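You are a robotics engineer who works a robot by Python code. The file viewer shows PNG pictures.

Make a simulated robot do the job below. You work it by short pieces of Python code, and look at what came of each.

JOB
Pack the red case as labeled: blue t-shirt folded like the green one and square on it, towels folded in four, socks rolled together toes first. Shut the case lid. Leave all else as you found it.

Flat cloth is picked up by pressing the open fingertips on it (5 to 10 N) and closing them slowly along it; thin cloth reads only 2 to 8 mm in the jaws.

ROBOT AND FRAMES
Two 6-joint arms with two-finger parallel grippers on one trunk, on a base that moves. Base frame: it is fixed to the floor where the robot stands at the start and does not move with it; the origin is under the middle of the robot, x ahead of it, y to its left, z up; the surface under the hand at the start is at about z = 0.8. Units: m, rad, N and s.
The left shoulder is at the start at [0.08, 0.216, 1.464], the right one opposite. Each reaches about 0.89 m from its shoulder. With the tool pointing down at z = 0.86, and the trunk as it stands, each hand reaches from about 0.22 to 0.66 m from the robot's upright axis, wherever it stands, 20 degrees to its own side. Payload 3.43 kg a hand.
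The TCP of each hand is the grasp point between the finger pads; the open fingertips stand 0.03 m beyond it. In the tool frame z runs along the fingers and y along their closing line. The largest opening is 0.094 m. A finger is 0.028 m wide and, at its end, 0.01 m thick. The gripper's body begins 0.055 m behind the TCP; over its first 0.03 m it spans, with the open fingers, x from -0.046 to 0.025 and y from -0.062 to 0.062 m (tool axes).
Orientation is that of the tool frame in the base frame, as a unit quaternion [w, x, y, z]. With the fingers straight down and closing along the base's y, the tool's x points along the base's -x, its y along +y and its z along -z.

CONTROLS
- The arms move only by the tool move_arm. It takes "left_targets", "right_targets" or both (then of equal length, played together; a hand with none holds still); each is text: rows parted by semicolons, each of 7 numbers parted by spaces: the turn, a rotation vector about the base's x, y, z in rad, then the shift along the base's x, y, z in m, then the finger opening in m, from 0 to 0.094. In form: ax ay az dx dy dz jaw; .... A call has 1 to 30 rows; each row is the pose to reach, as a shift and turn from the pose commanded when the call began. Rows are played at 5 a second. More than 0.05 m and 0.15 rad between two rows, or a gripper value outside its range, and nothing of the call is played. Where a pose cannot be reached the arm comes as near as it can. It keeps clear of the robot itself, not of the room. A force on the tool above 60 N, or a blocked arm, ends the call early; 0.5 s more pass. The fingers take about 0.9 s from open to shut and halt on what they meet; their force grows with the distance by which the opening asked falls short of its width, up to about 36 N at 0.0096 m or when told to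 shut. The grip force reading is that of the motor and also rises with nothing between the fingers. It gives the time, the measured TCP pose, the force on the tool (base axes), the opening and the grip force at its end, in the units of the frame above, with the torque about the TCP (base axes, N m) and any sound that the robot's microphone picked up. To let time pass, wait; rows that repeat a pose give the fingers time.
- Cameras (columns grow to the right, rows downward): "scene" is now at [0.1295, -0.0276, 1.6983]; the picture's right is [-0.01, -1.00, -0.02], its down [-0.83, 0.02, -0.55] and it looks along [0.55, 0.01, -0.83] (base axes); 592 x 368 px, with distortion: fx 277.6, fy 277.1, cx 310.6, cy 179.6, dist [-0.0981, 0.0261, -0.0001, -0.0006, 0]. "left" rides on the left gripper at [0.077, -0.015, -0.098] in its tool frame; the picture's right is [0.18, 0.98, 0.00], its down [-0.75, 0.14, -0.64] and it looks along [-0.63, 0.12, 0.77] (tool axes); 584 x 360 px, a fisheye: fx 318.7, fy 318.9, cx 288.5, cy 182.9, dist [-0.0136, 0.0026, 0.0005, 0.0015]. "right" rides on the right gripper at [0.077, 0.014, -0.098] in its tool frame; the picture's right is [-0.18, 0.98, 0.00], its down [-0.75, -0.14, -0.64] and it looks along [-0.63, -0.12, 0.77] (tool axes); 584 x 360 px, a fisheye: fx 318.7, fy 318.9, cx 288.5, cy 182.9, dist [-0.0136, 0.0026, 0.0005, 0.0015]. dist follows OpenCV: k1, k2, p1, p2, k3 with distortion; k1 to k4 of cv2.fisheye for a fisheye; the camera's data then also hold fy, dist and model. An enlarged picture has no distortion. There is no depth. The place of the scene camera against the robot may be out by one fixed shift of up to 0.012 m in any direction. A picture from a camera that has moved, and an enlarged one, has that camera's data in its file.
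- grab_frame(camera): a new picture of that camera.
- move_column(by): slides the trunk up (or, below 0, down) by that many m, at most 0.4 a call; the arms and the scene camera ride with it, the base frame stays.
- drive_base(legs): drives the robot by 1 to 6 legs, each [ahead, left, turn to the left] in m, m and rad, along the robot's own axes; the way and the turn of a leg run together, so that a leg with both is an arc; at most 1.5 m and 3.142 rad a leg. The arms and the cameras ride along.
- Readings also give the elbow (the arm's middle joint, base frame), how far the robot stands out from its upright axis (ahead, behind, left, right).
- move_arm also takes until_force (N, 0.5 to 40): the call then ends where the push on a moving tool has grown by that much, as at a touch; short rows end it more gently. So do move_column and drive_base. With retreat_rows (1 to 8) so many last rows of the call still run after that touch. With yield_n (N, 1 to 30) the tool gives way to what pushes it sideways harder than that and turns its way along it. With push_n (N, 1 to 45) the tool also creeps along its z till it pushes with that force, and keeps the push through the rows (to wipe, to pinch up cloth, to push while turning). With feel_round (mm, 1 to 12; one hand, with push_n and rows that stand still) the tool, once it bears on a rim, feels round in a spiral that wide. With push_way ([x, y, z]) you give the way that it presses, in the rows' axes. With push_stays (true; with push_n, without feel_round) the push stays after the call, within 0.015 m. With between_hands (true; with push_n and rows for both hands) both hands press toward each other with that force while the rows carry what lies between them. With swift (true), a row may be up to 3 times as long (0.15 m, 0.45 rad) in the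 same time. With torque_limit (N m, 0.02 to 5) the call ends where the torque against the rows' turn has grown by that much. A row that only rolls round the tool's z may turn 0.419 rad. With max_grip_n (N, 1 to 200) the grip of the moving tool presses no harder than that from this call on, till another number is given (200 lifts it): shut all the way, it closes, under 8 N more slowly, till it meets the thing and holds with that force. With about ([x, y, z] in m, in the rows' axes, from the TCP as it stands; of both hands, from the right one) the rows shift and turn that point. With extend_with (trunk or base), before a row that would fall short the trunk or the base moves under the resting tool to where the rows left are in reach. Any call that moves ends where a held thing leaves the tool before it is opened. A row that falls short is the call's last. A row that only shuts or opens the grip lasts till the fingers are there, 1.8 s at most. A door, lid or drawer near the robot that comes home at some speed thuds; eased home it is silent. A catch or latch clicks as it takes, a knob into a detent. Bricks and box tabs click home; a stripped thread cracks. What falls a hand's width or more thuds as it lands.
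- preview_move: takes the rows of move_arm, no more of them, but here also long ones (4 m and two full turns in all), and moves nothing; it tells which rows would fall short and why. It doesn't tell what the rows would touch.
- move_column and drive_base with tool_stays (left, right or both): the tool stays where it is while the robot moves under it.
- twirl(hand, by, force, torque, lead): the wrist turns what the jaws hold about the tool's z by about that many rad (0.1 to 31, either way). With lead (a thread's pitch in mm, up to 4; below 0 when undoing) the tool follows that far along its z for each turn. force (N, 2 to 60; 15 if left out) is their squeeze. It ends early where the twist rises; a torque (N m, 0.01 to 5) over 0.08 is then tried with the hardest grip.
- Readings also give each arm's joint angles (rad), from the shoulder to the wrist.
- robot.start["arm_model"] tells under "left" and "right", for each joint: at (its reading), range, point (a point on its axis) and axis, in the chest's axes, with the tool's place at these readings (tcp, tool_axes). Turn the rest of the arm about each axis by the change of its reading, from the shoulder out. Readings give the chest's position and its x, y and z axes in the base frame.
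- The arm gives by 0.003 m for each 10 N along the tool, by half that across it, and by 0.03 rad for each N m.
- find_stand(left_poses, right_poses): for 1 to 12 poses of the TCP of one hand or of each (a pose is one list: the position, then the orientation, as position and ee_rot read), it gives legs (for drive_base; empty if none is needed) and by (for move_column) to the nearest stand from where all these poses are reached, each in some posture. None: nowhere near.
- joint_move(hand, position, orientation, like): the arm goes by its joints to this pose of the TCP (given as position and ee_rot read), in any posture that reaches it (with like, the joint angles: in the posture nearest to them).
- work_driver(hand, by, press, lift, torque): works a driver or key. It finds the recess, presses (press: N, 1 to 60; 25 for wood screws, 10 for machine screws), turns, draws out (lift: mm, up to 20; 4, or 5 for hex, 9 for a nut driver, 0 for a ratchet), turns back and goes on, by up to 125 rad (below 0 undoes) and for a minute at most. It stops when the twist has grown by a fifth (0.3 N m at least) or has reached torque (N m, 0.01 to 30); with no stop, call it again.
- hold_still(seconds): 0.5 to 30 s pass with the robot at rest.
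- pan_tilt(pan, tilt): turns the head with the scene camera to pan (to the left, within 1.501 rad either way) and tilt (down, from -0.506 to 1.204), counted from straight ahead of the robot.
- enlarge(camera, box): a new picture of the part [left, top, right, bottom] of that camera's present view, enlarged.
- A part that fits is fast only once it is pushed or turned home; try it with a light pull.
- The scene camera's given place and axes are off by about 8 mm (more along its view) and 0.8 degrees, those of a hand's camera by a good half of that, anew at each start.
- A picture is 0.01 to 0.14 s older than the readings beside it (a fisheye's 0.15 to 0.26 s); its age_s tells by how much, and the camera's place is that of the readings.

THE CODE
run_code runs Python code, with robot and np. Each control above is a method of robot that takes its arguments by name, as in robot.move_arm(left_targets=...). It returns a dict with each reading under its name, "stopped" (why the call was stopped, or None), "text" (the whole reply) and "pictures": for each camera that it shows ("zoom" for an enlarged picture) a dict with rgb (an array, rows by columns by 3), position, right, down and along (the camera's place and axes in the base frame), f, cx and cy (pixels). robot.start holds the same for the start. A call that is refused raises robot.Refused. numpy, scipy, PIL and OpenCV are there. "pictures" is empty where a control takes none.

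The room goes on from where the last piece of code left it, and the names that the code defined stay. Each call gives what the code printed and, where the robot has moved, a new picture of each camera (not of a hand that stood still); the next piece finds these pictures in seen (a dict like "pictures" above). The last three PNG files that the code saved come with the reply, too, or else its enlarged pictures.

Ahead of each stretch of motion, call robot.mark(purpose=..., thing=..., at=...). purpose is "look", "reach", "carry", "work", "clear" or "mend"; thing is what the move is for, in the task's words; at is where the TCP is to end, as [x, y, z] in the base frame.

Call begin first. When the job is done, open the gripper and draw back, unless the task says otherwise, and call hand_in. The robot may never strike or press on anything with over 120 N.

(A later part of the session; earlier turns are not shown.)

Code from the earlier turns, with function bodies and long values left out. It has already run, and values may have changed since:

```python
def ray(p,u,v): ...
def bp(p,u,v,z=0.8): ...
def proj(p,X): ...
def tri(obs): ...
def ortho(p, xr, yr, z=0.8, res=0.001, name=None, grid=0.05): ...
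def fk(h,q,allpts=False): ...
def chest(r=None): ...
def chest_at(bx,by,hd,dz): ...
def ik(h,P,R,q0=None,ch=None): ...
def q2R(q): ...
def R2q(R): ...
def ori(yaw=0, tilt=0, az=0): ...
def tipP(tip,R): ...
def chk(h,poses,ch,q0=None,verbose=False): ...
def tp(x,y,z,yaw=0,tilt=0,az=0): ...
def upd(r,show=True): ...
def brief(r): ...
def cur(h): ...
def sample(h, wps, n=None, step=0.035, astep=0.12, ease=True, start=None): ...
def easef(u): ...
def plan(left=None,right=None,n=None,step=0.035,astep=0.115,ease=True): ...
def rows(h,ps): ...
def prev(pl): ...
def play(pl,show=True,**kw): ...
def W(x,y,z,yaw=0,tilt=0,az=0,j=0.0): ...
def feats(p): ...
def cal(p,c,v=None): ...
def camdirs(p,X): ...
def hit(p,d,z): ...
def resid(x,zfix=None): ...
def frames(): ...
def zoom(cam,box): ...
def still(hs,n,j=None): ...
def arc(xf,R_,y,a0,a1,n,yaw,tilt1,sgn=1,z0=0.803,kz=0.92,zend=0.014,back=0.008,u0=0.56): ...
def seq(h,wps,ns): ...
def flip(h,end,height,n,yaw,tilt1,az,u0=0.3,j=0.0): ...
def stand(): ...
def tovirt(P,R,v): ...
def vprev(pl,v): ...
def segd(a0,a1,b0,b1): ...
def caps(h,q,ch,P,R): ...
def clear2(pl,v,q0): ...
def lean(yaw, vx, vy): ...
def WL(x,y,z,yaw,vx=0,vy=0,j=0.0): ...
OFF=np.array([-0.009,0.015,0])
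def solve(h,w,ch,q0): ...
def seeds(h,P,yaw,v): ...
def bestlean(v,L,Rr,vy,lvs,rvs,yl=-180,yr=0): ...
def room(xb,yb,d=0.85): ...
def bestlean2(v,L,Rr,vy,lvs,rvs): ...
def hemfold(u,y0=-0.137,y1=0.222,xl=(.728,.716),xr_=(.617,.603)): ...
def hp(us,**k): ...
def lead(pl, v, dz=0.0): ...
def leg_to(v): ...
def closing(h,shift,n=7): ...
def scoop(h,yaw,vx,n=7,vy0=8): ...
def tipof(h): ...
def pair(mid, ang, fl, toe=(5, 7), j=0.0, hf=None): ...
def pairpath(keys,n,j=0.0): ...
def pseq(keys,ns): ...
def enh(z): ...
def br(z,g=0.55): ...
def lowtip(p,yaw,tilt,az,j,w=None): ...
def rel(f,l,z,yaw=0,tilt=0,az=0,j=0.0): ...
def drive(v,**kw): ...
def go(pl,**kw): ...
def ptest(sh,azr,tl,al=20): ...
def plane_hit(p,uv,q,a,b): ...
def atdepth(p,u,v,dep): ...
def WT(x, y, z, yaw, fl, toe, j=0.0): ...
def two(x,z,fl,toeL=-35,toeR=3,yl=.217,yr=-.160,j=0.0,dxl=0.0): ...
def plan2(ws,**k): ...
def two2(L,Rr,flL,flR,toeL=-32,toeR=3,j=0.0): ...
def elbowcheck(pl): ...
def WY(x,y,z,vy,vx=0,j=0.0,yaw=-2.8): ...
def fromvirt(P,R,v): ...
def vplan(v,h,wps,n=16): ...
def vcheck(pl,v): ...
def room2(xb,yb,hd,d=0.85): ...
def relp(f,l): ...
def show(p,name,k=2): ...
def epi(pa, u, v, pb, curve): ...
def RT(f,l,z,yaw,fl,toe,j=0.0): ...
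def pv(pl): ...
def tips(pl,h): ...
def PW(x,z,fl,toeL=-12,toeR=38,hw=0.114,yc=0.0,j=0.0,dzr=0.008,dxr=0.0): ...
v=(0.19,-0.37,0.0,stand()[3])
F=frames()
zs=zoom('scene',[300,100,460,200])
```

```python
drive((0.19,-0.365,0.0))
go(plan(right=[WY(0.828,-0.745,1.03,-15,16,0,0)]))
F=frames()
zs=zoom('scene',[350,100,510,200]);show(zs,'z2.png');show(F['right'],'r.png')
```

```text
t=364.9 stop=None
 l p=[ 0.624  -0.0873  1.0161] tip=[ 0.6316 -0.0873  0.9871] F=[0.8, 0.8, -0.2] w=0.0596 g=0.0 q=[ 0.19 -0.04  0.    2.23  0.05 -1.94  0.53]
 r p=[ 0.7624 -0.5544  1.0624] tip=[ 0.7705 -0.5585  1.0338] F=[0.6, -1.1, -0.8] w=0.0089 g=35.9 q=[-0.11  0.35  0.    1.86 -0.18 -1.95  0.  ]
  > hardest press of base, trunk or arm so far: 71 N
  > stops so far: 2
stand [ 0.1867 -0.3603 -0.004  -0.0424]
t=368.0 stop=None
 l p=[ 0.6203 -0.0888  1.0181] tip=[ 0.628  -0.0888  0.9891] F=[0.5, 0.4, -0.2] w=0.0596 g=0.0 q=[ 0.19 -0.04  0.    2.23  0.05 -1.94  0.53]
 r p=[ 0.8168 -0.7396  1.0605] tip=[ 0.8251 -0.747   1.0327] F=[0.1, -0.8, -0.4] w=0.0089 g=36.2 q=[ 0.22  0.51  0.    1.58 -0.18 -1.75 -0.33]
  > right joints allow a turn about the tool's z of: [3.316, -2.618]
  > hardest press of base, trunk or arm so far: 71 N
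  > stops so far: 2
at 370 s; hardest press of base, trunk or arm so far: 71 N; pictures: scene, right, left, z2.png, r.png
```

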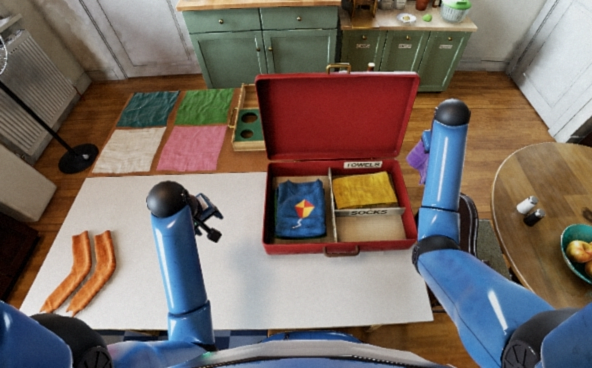

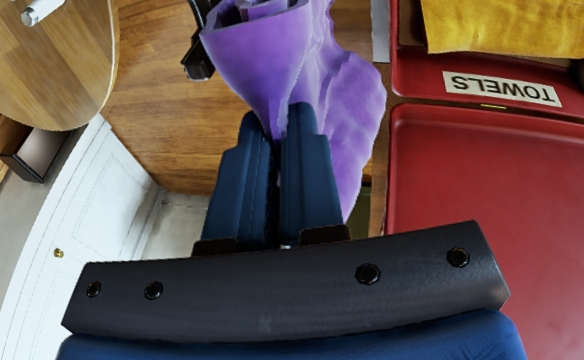

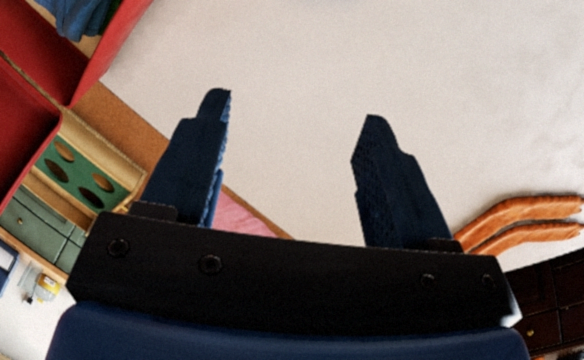

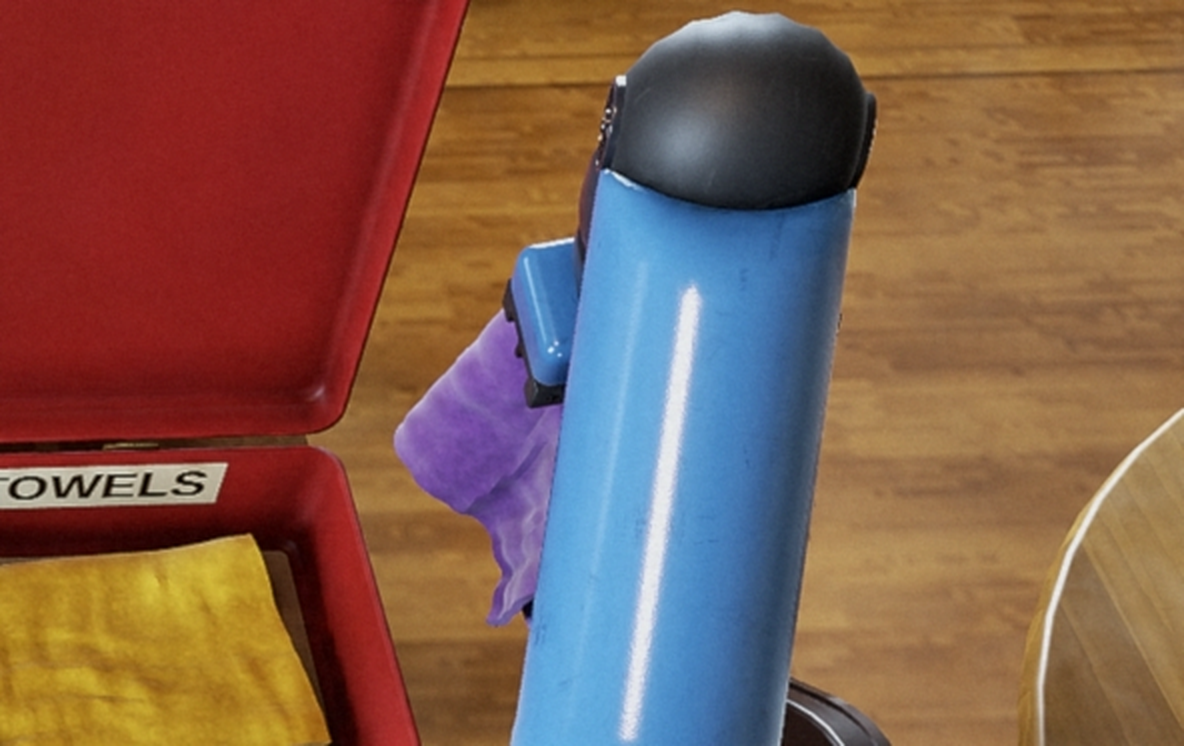

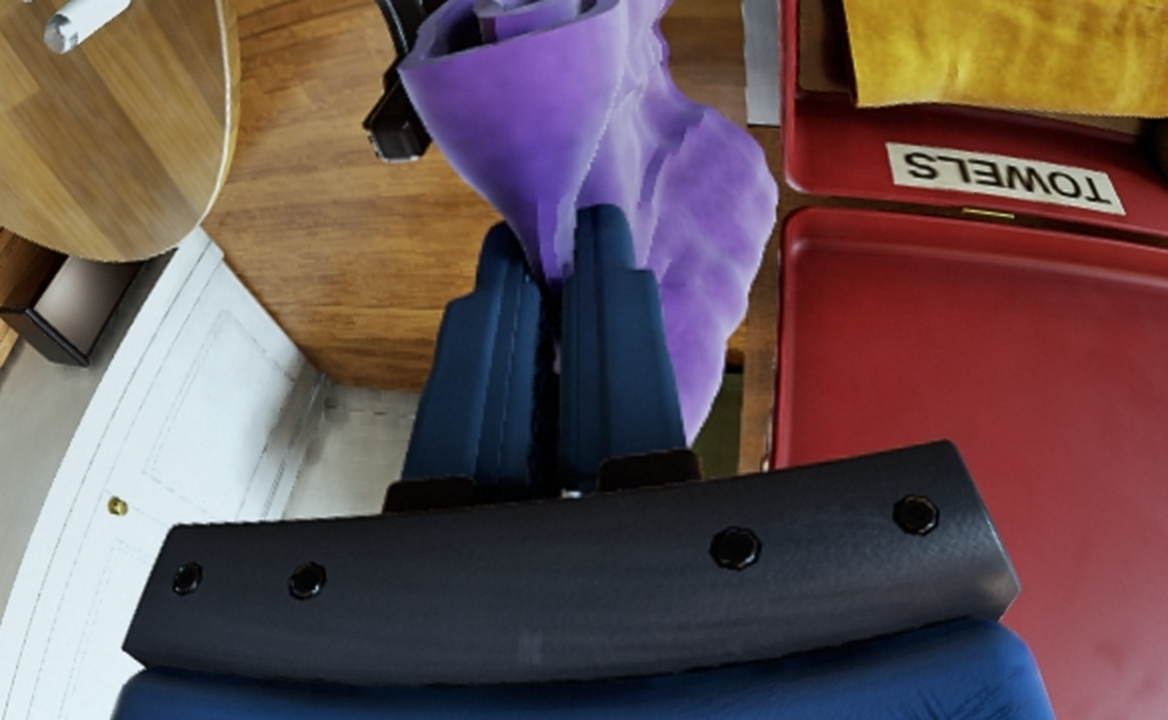

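```python
print(tri([(zs,198,218),(F['right'],387,100)]),tri([(zs,243,258),(F['right'],348,52)]))
for zz in (0.92,0.93): print(bp(zs,247,312,zz))
print(bp(F['right'],397,50,0.886),bp(F['right'],391,50,0.886), bp(zs,170,230,0.886),bp(zs,205,360,0.886))
ortho(F['scene'],(0.56,0.96),(-0.76,-0.2),z=0.82,res=0.0005,name='o.png',grid=0.05);
```

```text
(array([ 0.8863, -0.6969,  0.9414]), [0.0010051493552208207, 0.001005149355221016]) (array([ 0.8311, -0.7236,  0.9536]), [0.0018613034016315962, 0.0018613034016317482])
[ 0.7905 -0.7286  0.92  ]
[ 0.7838 -0.7238  0.93  ]
[ 0.8746 -0.6878  0.886 ] [ 0.875 -0.693  0.886] [ 0.9171 -0.6898  0.886 ] [ 0.7591 -0.692   0.886 ]
at 370 s; hardest press of base, trunk or arm so far: 71 N; pictures: o.png
```

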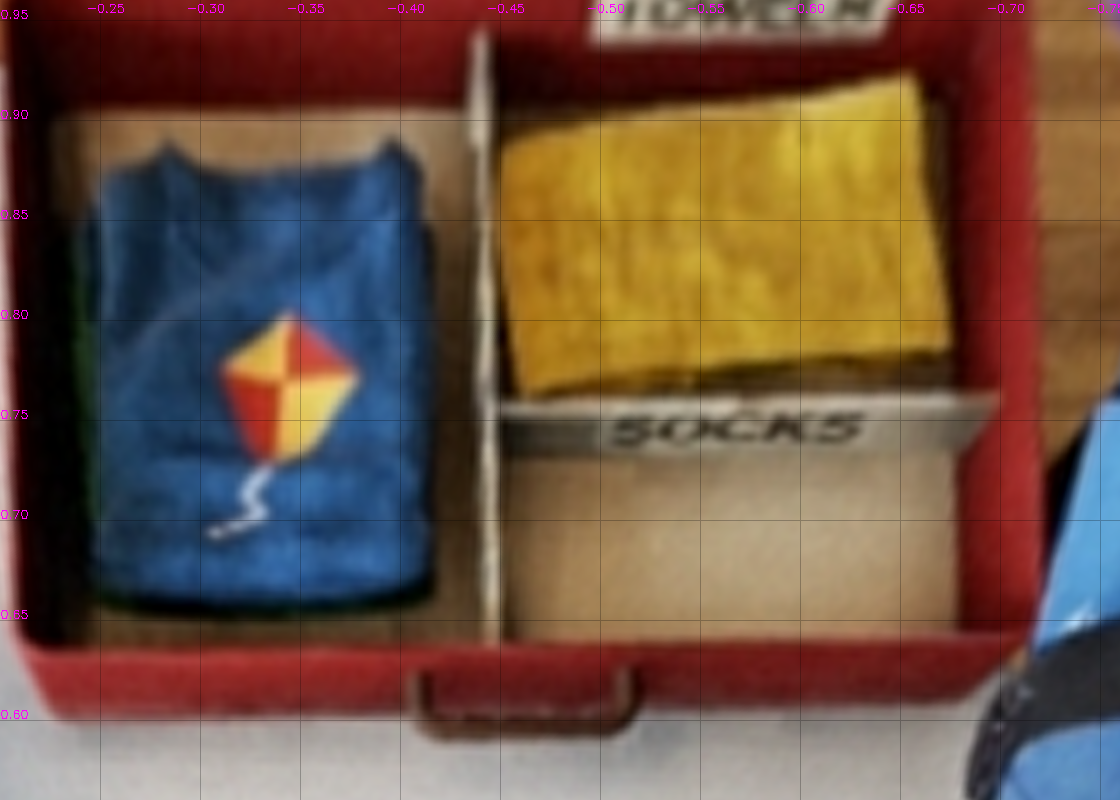

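```python
robot.mark(purpose='carry',thing='purple towel onto the yellow one in TOWELS',at=[0.828,-0.51,0.868])
pl=plan(right=[WY(0.826,-0.768,0.975,-22,14,0,0),WY(0.828,-0.735,0.935,-27,13,0,0),WY(0.83,-0.67,0.92,-32,12,0,1),WY(0.831,-0.605,0.90,-35,10,0,2),WY(0.832,-0.56,0.868,-38,9,0,3),WY(0.832,-0.528,0.846,-40,8,0,3)],n=22)
print(pv(pl))
go(pl)
F=frames()
zs=zoom('scene',[310,140,440,222]);show(zs,'z2.png');show(F['right'],'r.png')
```

```text
([], 'right hand would fall short: row 22 (row 22: the arm is stretched; short by 0.01 m and 0.017 rad; the last pose is in reach with the trunk moved by -0.15 m; with extend_with the robot looks for a place from which the rows are in reach)')
NOT PLAYED: right hand would fall short: row 22 (row 22: the arm is stretched; short by 0.01 m and 0.017 rad; the last pose is in reach with the trunk moved by -0.15 m; with extend_with the robot looks for a place from which the rows are in reach)
Traceback (most recent call last):
  File "code156", line 4, in <module>
    go(pl)
    ~~^^^^
  File "code86", line 15, in go
    r=_go(pl,**kw)
  File "code31", line 5, in go
    print('NOT PLAYED:',q['text']); raise RuntimeError('preview')
                                    ^^^^^^^^^^^^^^^^^^^^^^^^^^^^^
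RuntimeError: preview
at 372 s; hardest press of base, trunk or arm so far: 71 N; pictures: scene
```

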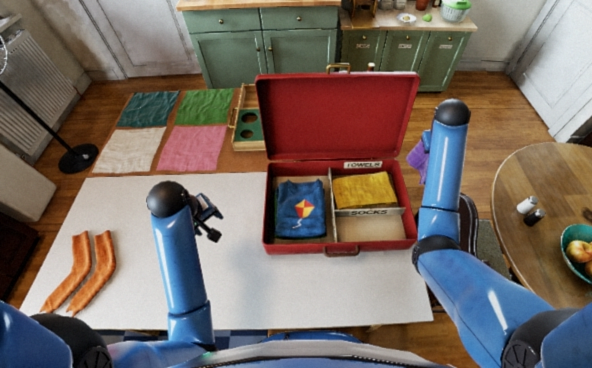

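```python
for vx in [11,13,15,17]:
    pl=plan(right=[WY(0.826,-0.768,0.975,-22,15,0,0),WY(0.828,-0.735,0.935,-27,15,0,0),WY(0.83,-0.67,0.92,-31,vx,0,1),WY(0.831,-0.605,0.90,-33,vx,0,2),WY(0.831,-0.56,0.868,-34,vx,0,3),WY(0.831,-0.528,0.846,-35,vx,0,3)],n=22)
    q=pv(pl);print(vx,q)
    if 'every row' in q[1]: break
go(pl)
F=frames()
zs=zoom('scene',[310,140,440,222]);show(zs,'z2.png');show(F['right'],'r.png')
```

```text
11 ([], 'every row is in reach')
t=382.2 stop=None
 l p=[ 0.6201 -0.0886  1.018 ] tip=[ 0.6278 -0.0886  0.989 ] F=[1.7, 0.9, -1.1] w=0.0596 g=0.0 q=[ 0.19 -0.04  0.    2.23  0.05 -1.94  0.53]
 r p=[ 0.8247 -0.5111  0.8702] tip=[ 0.8305 -0.528   0.8461] F=[1.4, -1.7, -0.4] w=0.0085 g=35.3 q=[-0.34  0.67  0.    0.6  -0.66 -1.34  0.4 ]
  > right joints allow a turn about the tool's z of: [2.618, -3.316]
  > hardest press of base, trunk or arm so far: 71 N
  > stops so far: 2
at 382 s; hardest press of base, trunk or arm so far: 71 N; pictures: scene, right, z2.png, r.png
```

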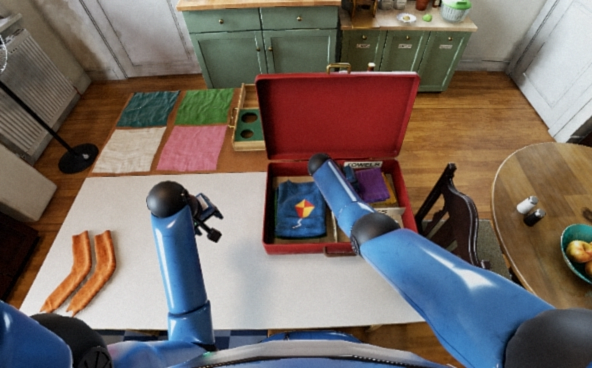

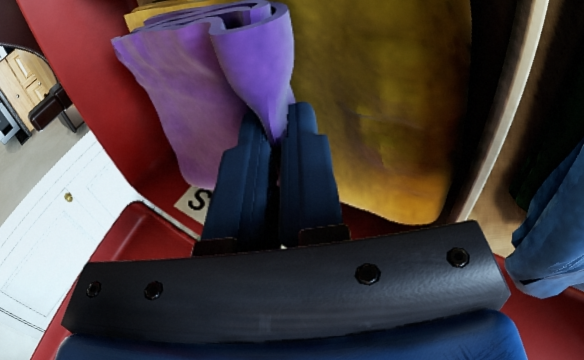

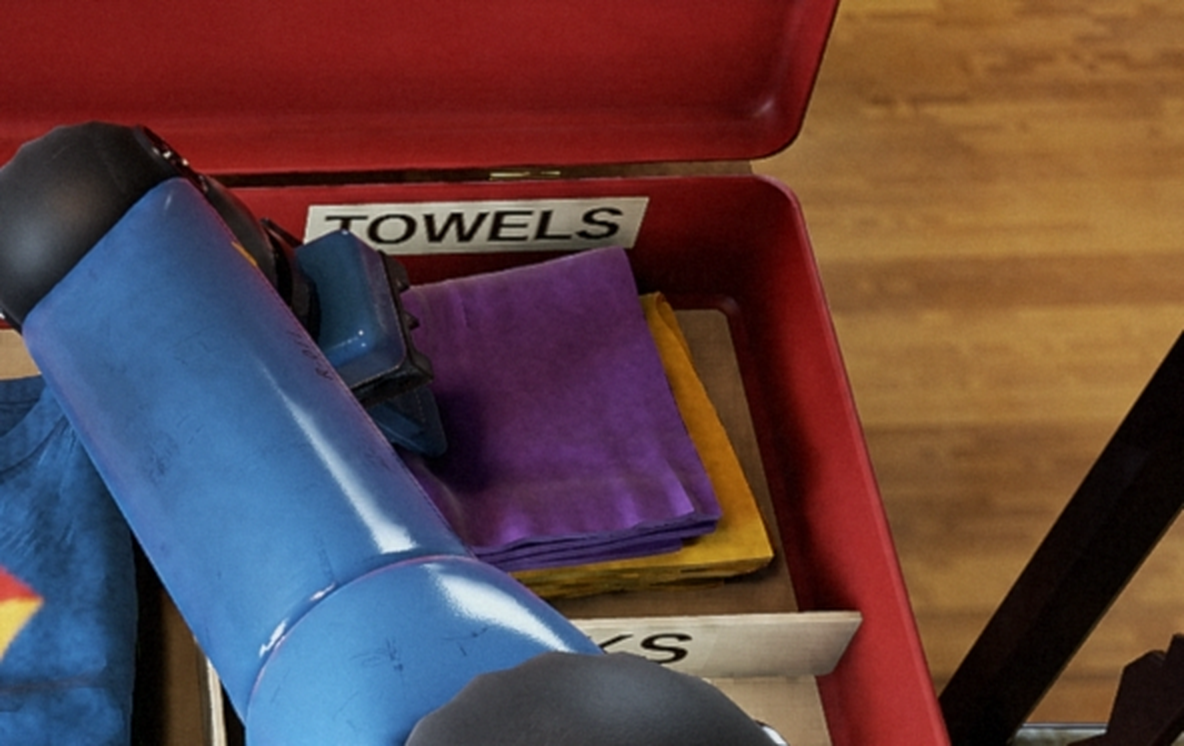

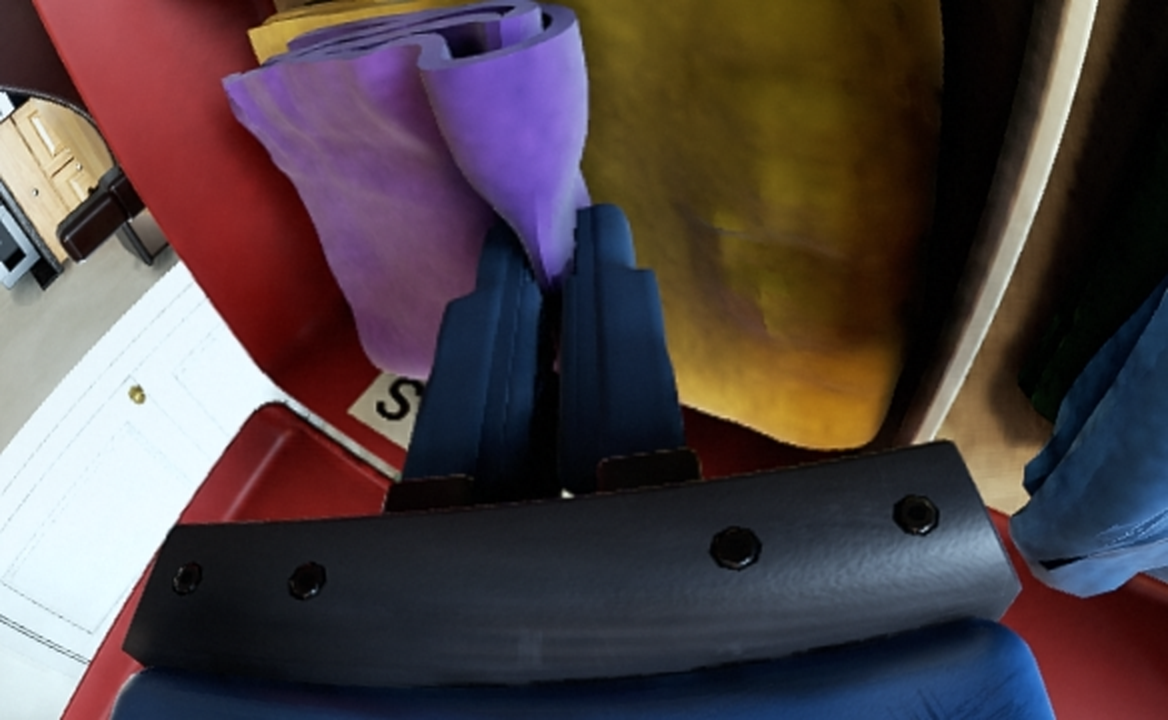

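```python
robot.mark(purpose='clear',thing='purple towel in the case',at=[0.72,-0.45,1.03])
P,R=cur('right')
ps=[(P+[0,0.001,0],R,0.016),(P+[0,0.002,0.001],R,0.022),(P+[0,0.004,0.002],R,0.024),(P+[0,0.014,0.003],R,0.024),(P+[0,0.028,0.008],R,0.024),(P+[-0.002,0.042,0.022],R,0.024),(P+[-0.008,0.052,0.05],R,0.028)]
f,_=sample('right',[WY(0.70,-0.46,1.0,-8,12,0.05,0)],start=ps[-1])
ps+=[f(s) for s in (0.2,0.42,0.64,0.84,0.96,1.0)]
go({'right':ps})
F=frames()
zs=zoom('scene',[310,140,440,222]);show(zs,'z2.png');show(F['right'],'r.png')
```

```text
t=385.5 stop=None
 l p=[ 0.6202 -0.0887  1.0181] tip=[ 0.6279 -0.0887  0.9891] F=[1.3, 0.7, -1.3] w=0.0596 g=0.1 q=[ 0.19 -0.04  0.    2.23  0.05 -1.94  0.53]
 r p=[ 0.6941 -0.456   1.0296] tip=[ 0.7003 -0.4601  1.0005] F=[1.5, -1.3, -0.7] w=0.0496 g=0.1 q=[-0.37  0.25  0.    1.91 -0.22 -2.    0.25]
  > right joints allow a turn about the tool's z of: [2.618, -3.142]
  > hardest press of base, trunk or arm so far: 71 N
  > stops so far: 2
at 386 s; hardest press of base, trunk or arm so far: 71 N; pictures: scene, right, z2.png, r.png
```

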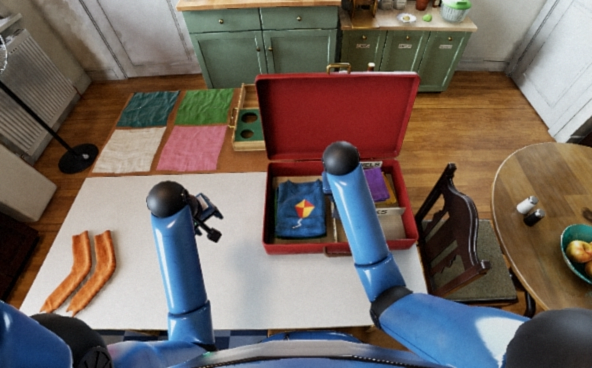

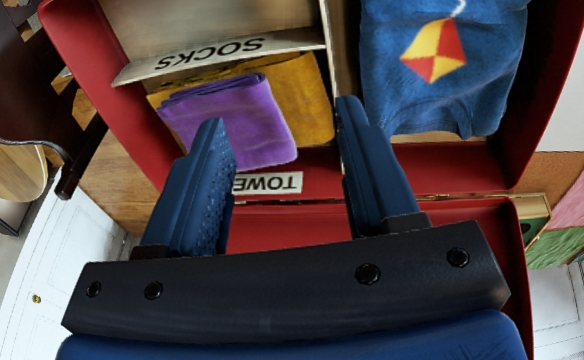

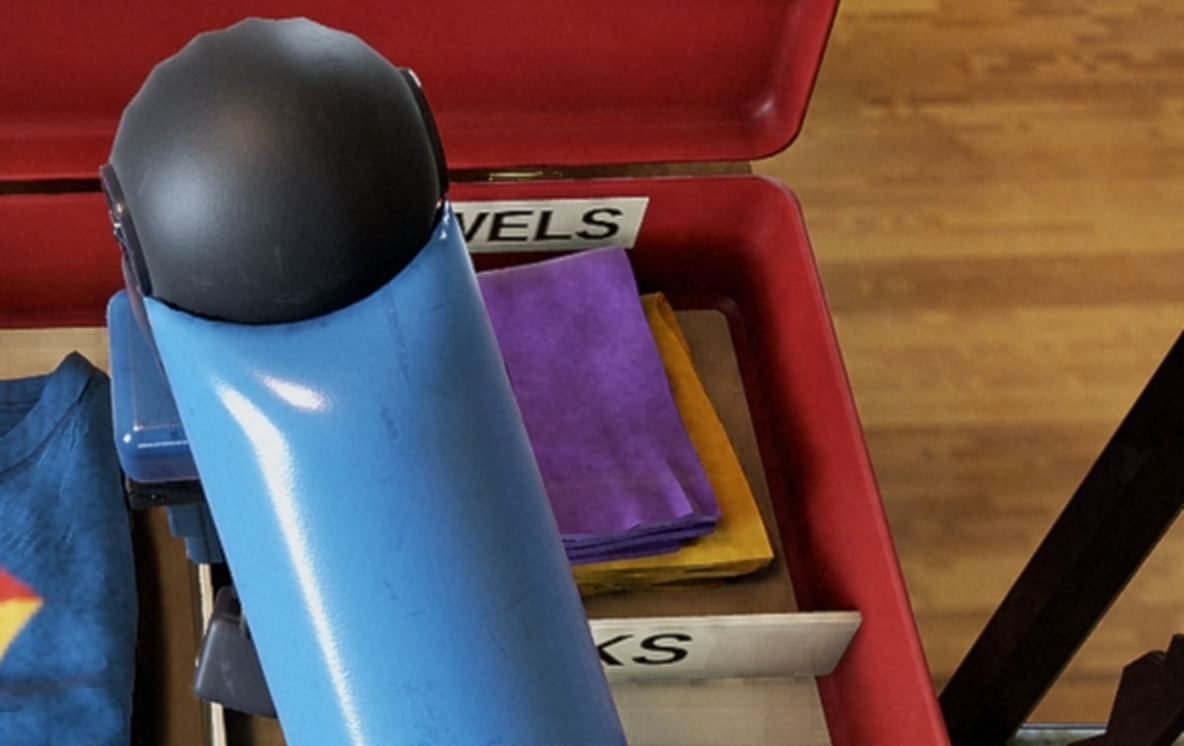

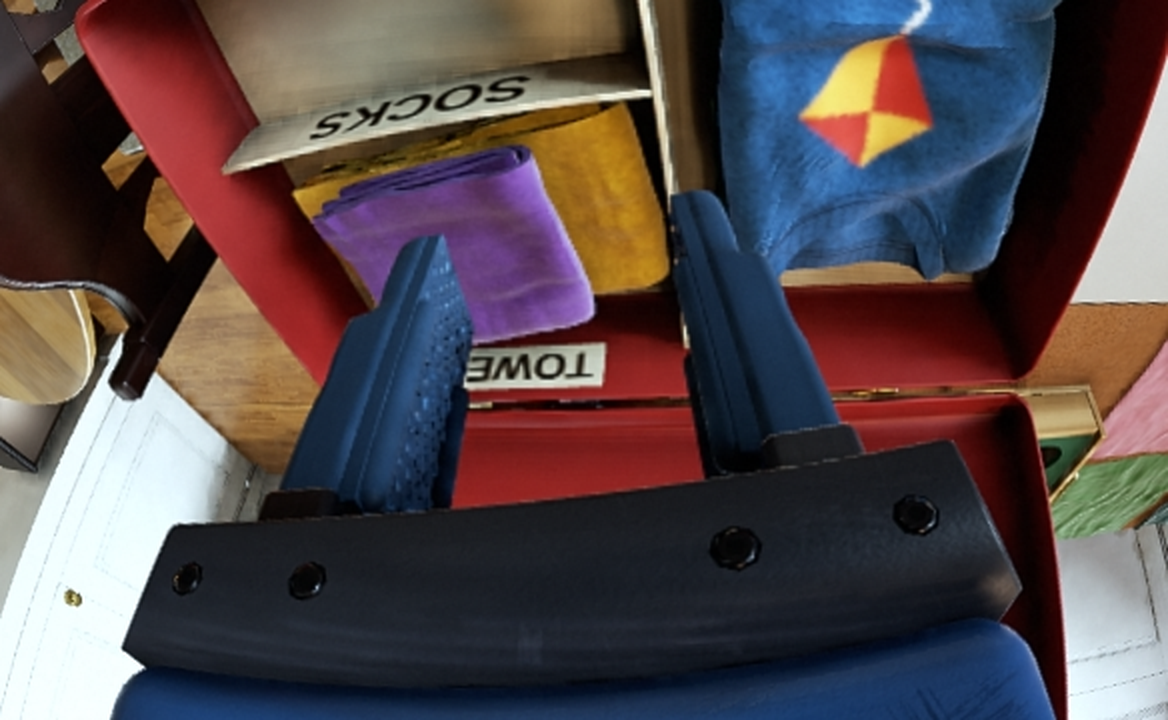

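```python
am=robot.start['arm_model']
print(am.keys())
print(am['left']);print(am['right'])
print(OFF)
zs=zoom('scene',[20,220,170,320]);show(zs,'z2.png')
zl=zoom('left',[440,170,584,290]);show(zl,'z.png')
```

```text
dict_keys(['left', 'right'])
{'at': [-0.27262, 0.08866, 0.0, 1.91445, 0.01169, -1.9902, 0.27821], 'range': [[-1.8675, 1.8675], [-1.15192, 2.16421], [0.0, 0.0], [0.03491, 2.56563], [-2.86234, 2.86234], [-2.00713, 2.00713], [-3.00197, 3.00197]], 'point': [[0.0656, 0.2401, 0.0952], [0.0665, 0.2385, -0.0067], [0.0768, 0.2342, -0.1149], [0.1362, 0.2143, -0.3635], [0.2399, 0.1855, -0.3531], [0.4279, 0.1341, -0.2601], [0.4292, 0.132, -0.33]], 'axis': [[-0.0092, 0.0157, 0.9998], [-0.2694, -0.9629, 0.0126], [0.0, 0.0, 0.0], [-0.2694, -0.9629, 0.0126], [-0.8705, 0.2379, -0.4308], [-0.2743, -0.9614, 0.0232], [-0.0187, 0.0295, 0.9994]], 'slides': [False, False, False, False, False, False, False], 'tcp': [0.4318, 0.128, -0.4649], 'tool_axes': [[-0.9998, -0.0008, -0.0187], [-0.0003, 0.9996, -0.0295], [0.0187, -0.0295, -0.9994]]}
{'at': [0.08378, 0.17453, 0.0, 1.8209, -0.01361, -1.98531, -0.08849], 'range': [[-1.8675, 1.8675], [-1.15192, 2.16421], [0.0, 0.0], [0.03491, 2.56563], [-2.86234, 2.86234], [-2.00713, 2.00713], [-3.00197, 3.00197]], 'point': [[0.0655, -0.1911, 0.1019], [0.0665, -0.1927, 0.0001], [0.0863, -0.1959, -0.1068], [0.1688, -0.2065, -0.3493], [0.2761, -0.2154, -0.34], [0.4714, -0.2305, -0.249], [0.4726, -0.2325, -0.319]], 'axis': [[0.0092, -0.0157, -0.9998], [-0.0839, -0.9964, 0.0149], [0.0, 0.0, 0.0], [-0.0839, -0.9964, 0.0149], [0.9041, -0.0698, 0.4216], [-0.0896, -0.9956, 0.0273], [0.0183, -0.029, -0.9994]], 'slides': [False, False, False, False, False, False, False], 'tcp': [0.4751, -0.2364, -0.4539], 'tool_axes': [[-0.9998, 0.0006, -0.0183], [0.0012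, 0.9996, -0.029], [0.0183, -0.029, -0.9994]]}
[-0.009  0.015  0.   ]
at 386 s; hardest press of base, trunk or arm so far: 71 N; pictures: z2.png, z.png
```

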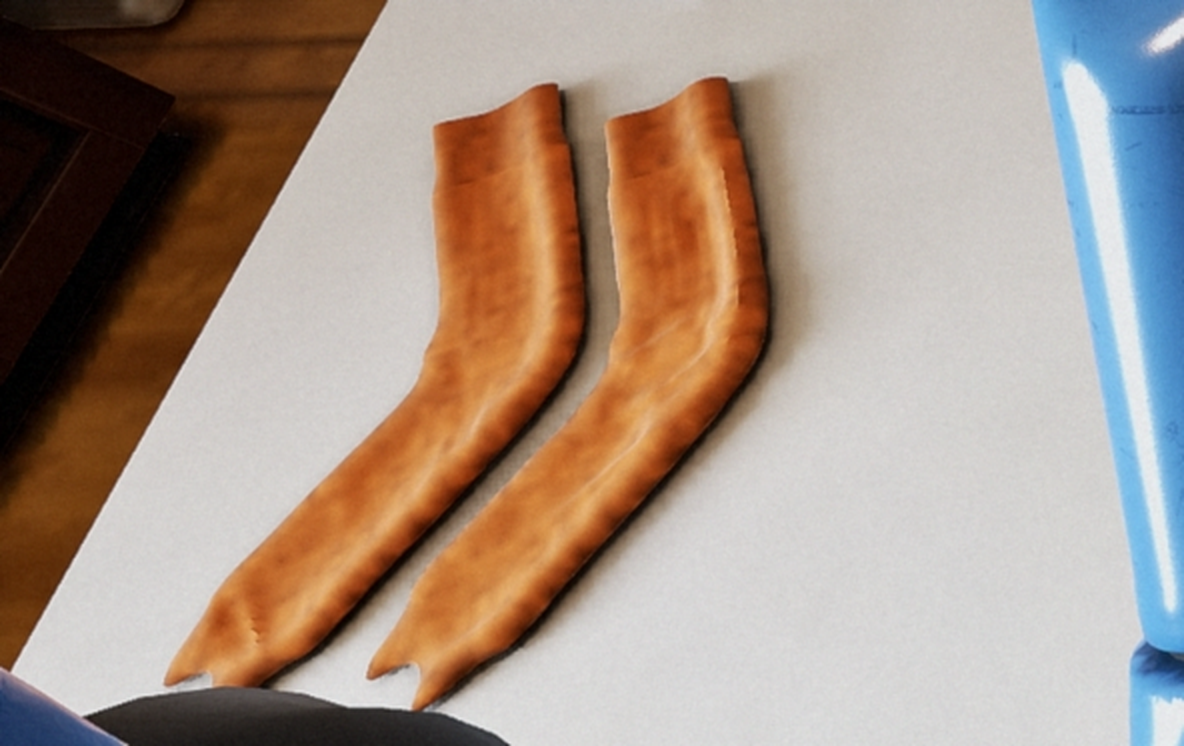

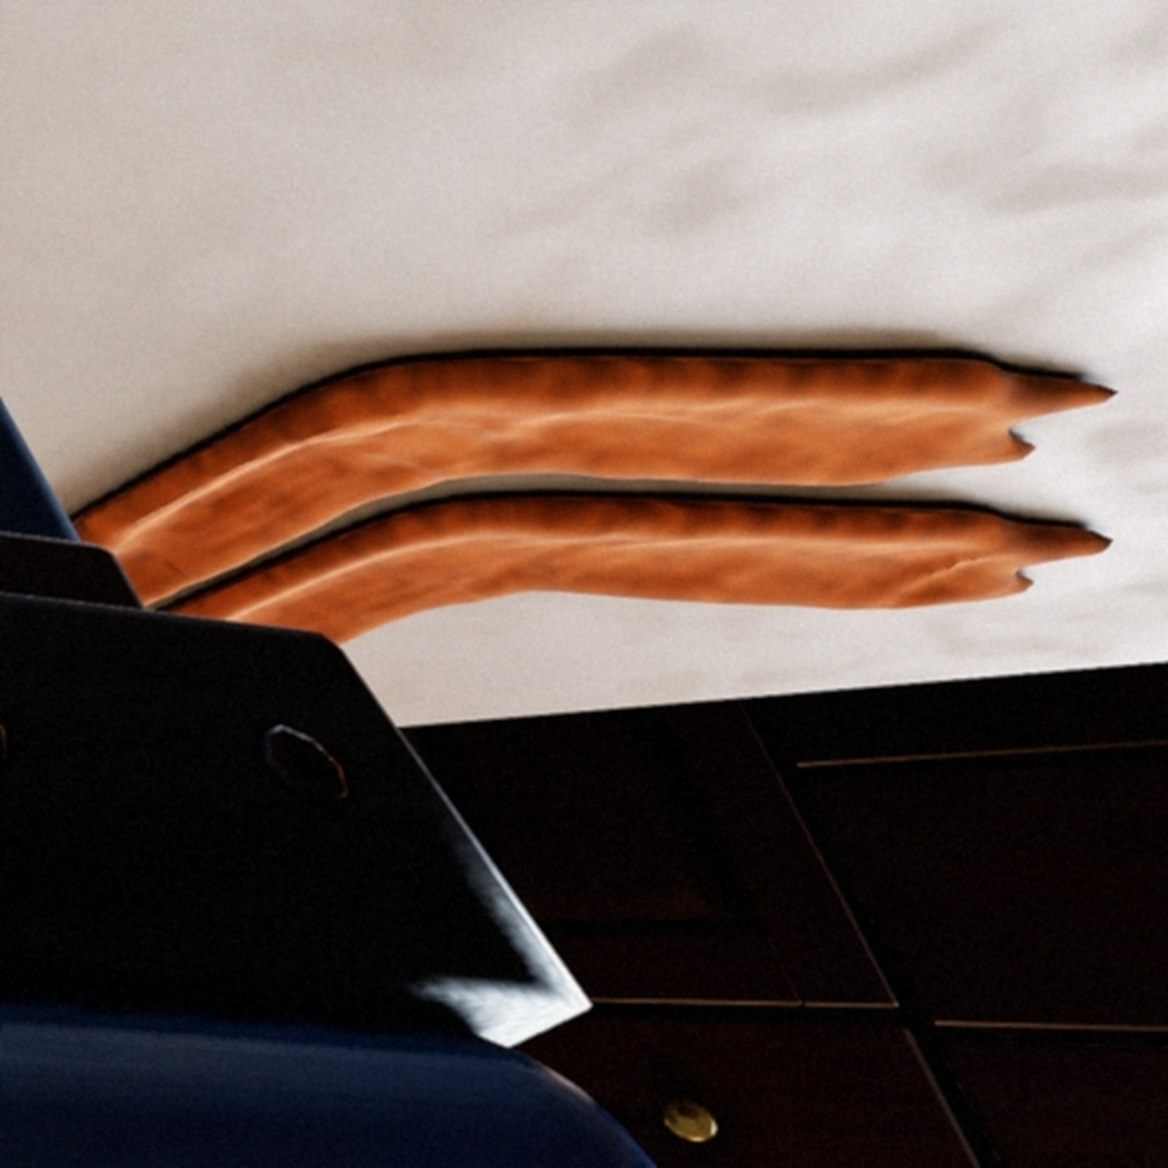

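```python
ortho(zs,(0.37,0.73),(0.24,0.56),z=0.806,res=0.0004,name='o.png',grid=0.02);
ortho(zl,(0.37,0.73),(0.24,0.56),z=0.806,res=0.0004,name='o2.png',grid=0.02);
```

```text
at 386 s; hardest press of base, trunk or arm so far: 71 N; pictures: o.png, o2.png
```

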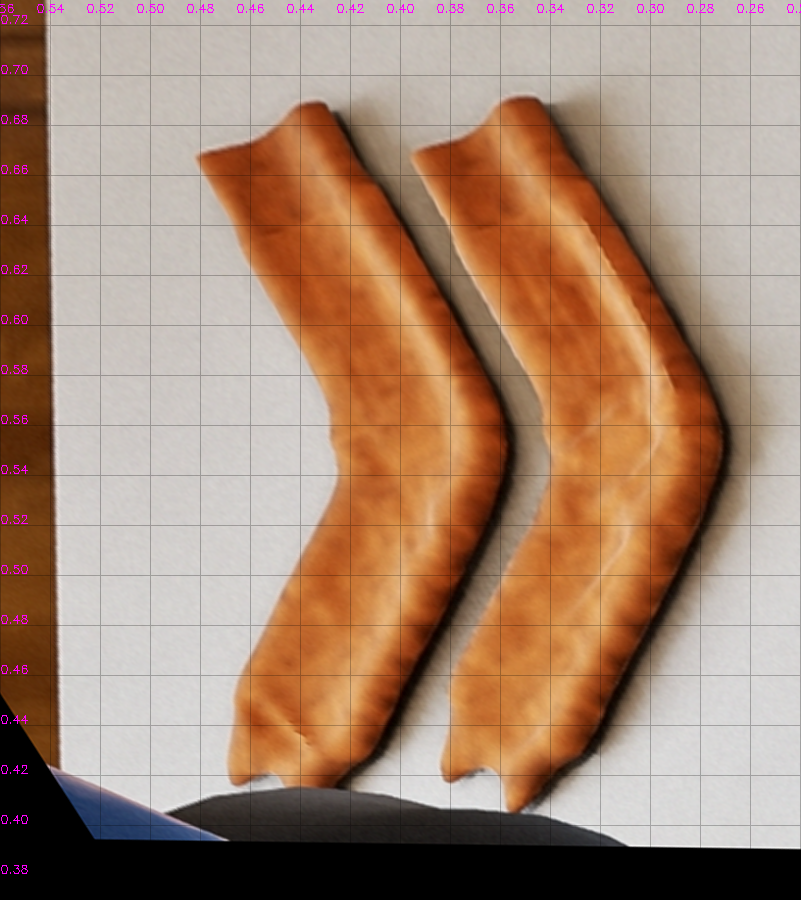

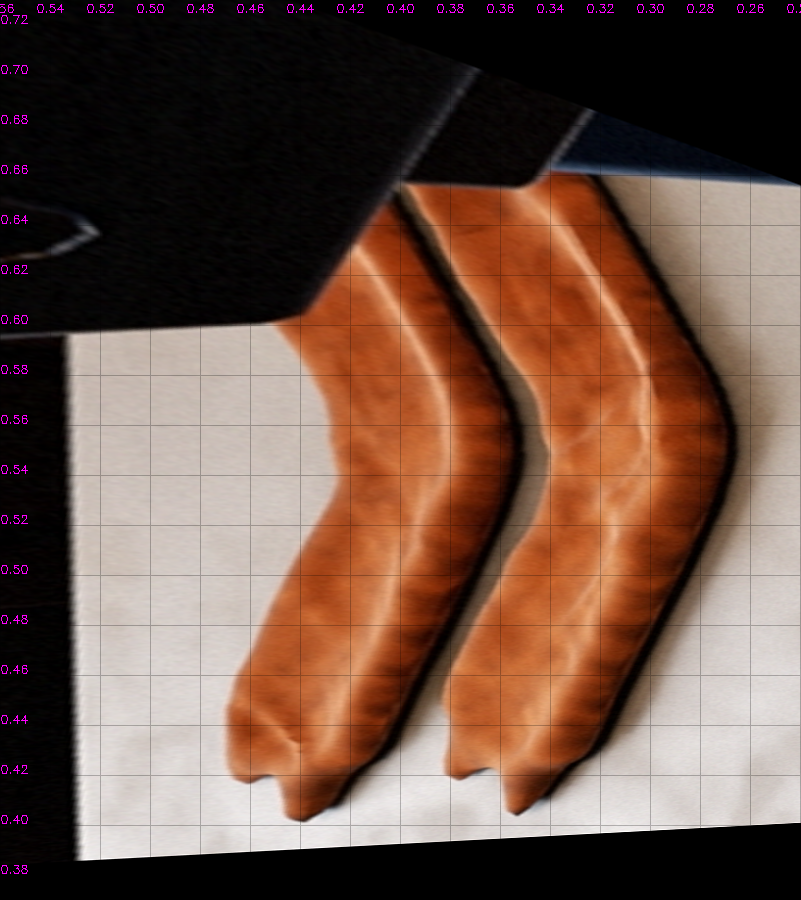

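```python
def SK(dy,z,j,tl=0,tr=0,dx=0):
    return {'left':W(0.458+dx,0.342+dy,z,63,tl,-117,j),'right':W(0.645+dx,0.352+dy,z,-61,tr,119,j)}
for v in [(0.12,0.16,0.61,stand()[3]),(0.14,0.13,0.7,stand()[3]),(0.15,0.12,0.78,stand()[3])]:
    ws=[SK(0,0.88,0.045),SK(0,0.805,0.045),SK(0,0.89,0),SK(0.086,0.88,0),SK(0.086,0.815,0)]
    pl={h:vplan(v,h,[w[h] for w in ws],28)[h] for h in ['left','right']}
    print(v,vcheck(pl,v),[np.round(fromvirt(*cur(h),v)[0],3) for h in pl])
```

```text
(0.12, 0.16, 0.61, np.float64(-0.04239999999999999)) ([], 'every row is in reach') [array([0.318, 0.632, 1.018]), array([0.59 , 0.374, 1.03 ])]
(0.14, 0.13, 0.7, np.float64(-0.04239999999999999)) ([], 'right hand would fall short: row 3, 4, 5, 6 (row 3: joint 5 at its end (1 is at the shoulder); short by 0.003 m and 0.052 rad; another posture of the arm reaches the last pose; with extend_with the robot looks for a place from which the rows are in reach)') [array([0.295, 0.618, 1.018]), array([0.589, 0.386, 1.03 ])]
(0.15, 0.12, 0.78, np.float64(-0.04239999999999999)) ([], 'right hand would fall short: row 3, 4, 5, 6, 7, 8 (row 3: joint 5 at its end (1 is at the shoulder); short by 0.008 m and 0.105 rad; another posture of the arm reaches the last pose; with extend_with the robot looks for a place from which the rows are in reach') [array([0.265, 0.619, 1.018]), array([0.577, 0.411, 1.03 ])]
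at 386 s; hardest press of base, trunk or arm so far: 71 N; pictures: scene
```

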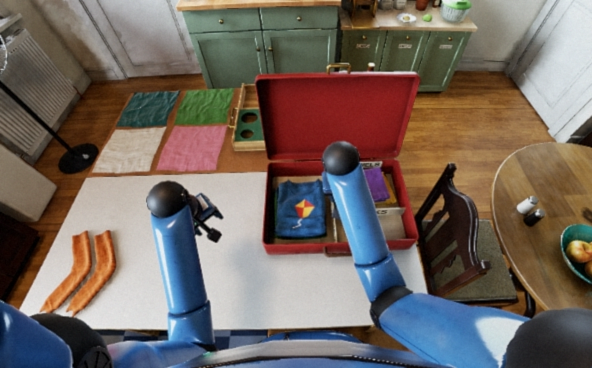

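```python
robot.mark(purpose='reach',thing='right sock, foot and leg',at=[0.645,0.352,0.89])
drive((0.12,0.16,0.61))
w0=SK(0,0.93,0.045);w1=SK(0,0.865,0.045)
pl=plan(left=[W(0.42,0.42,0.94,66,4,-117,0.05),w1['left']],right=[W(0.635,0.357,0.935,-30,5,30,0.047),w1['right']])
print(pv(pl));go(pl)
F=frames()
ortho(F['left'],(0.37,0.73),(0.24,0.56),z=0.808,res=0.0004,name='o.png',grid=0.02);
ortho(F['right'],(0.37,0.73),(0.24,0.56),z=0.808,res=0.0004,name='o2.png',grid=0.02);
```

```text
t=389.3 stop=None
 l p=[0.3224 0.6256 1.0188] tip=[0.3287 0.63   0.9898] F=[-1.1, 0.3, -0.4] w=0.0596 g=0.1 q=[ 0.19 -0.05  0.    2.22  0.05 -1.92  0.53]
 r p=[0.593  0.3672 1.0304] tip=[0.6005 0.3674 1.0014] F=[1.9, -0.7, 0.0] w=0.0496 g=0.0 q=[-0.38  0.24  0.    1.9  -0.22 -1.99  0.25]
  > hardest press of base, trunk or arm so far: 71 N
  > stops so far: 2
stand [ 0.1276  0.1553  0.606  -0.0365]
([], 'left hand would fall short: row 5, 6, 7, 8, 9, 10 (row 5: joint 5 at its end (1 is at the shoulder); short by 0.026 m and 0.052 rad; the last pose is in reach with the trunk moved by 0.05 m; with extend_with the robot looks for a place from which the rows are in reach)')
NOT PLAYED: left hand would fall short: row 5, 6, 7, 8, 9, 10 (row 5: joint 5 at its end (1 is at the shoulder); short by 0.026 m and 0.052 rad; the last pose is in reach with the trunk moved by 0.05 m; with extend_with the robot looks for a place from which the rows are in reach)
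Traceback (most recent call last):
  File "code162", line 5, in <module>
    print(pv(pl));go(pl)
                  ~~^^^^
  File "code86", line 15, in go
    r=_go(pl,**kw)
  File "code31", line 5, in go
    print('NOT PLAYED:',q['text']); raise RuntimeError('preview')
                                    ^^^^^^^^^^^^^^^^^^^^^^^^^^^^^
RuntimeError: preview
at 389 s; hardest press of base, trunk or arm so far: 71 N; pictures: scene, right, left
```

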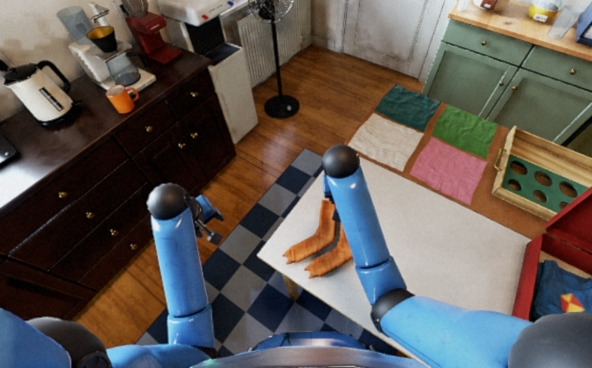

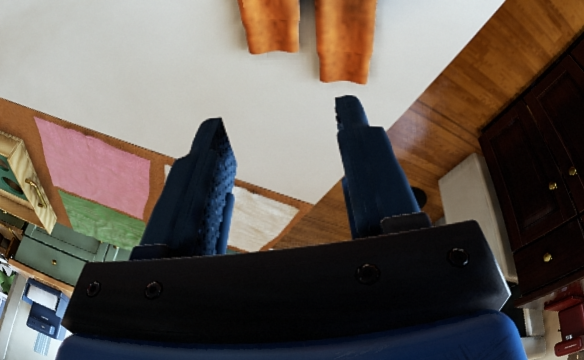

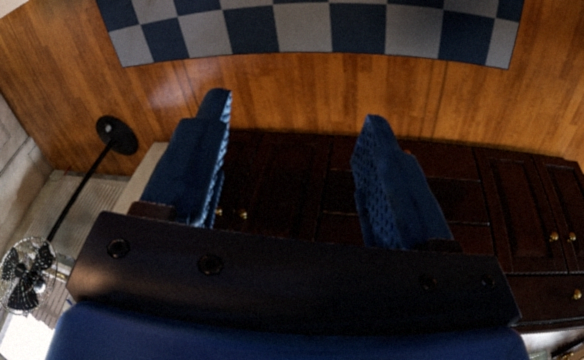

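```python
pl=plan(left=[W(0.41,0.47,0.905,68,10,45,0.05),W(0.458,0.342,0.85,63,0,0,0.045)],right=[W(0.635,0.357,0.92,-30,7,30,0.047),W(0.645,0.352,0.85,-61,0,0,0.045)])
print(pv(pl));go(pl)
F=frames()
ortho(F['left'],(0.37,0.73),(0.24,0.56),z=0.808,res=0.0004,name='o.png',grid=0.02);
ortho(F['right'],(0.37,0.73),(0.24,0.56),z=0.808,res=0.0004,name='o2.png',grid=0.02);
```

```text
([], 'every row is in reach')
t=393.7 stop=None
 l p=[0.4601 0.3402 0.8795] tip=[0.46   0.3403 0.8495] F=[-1.2, -0.2, 0.8] w=0.0448 g=0.0 q=[-0.7   0.11  0.    1.61 -0.   -1.72  1.2 ]
 r p=[0.6449 0.3506 0.8792] tip=[0.6449 0.3505 0.8492] F=[0.6, -1.8, 1.3] w=0.0462 g=0.1 q=[-0.18  0.31  0.    1.34 -0.   -1.65  1.84]
  > left joints allow a turn about the tool's z of: [4.189, -1.745]
  > right joints allow a turn about the tool's z of: [1.047, -4.712]
  > hardest press of base, trunk or arm so far: 71 N
  > stops so far: 2
at 394 s; hardest press of base, trunk or arm so far: 71 N; pictures: scene, right, left, o.png, o2.png
```

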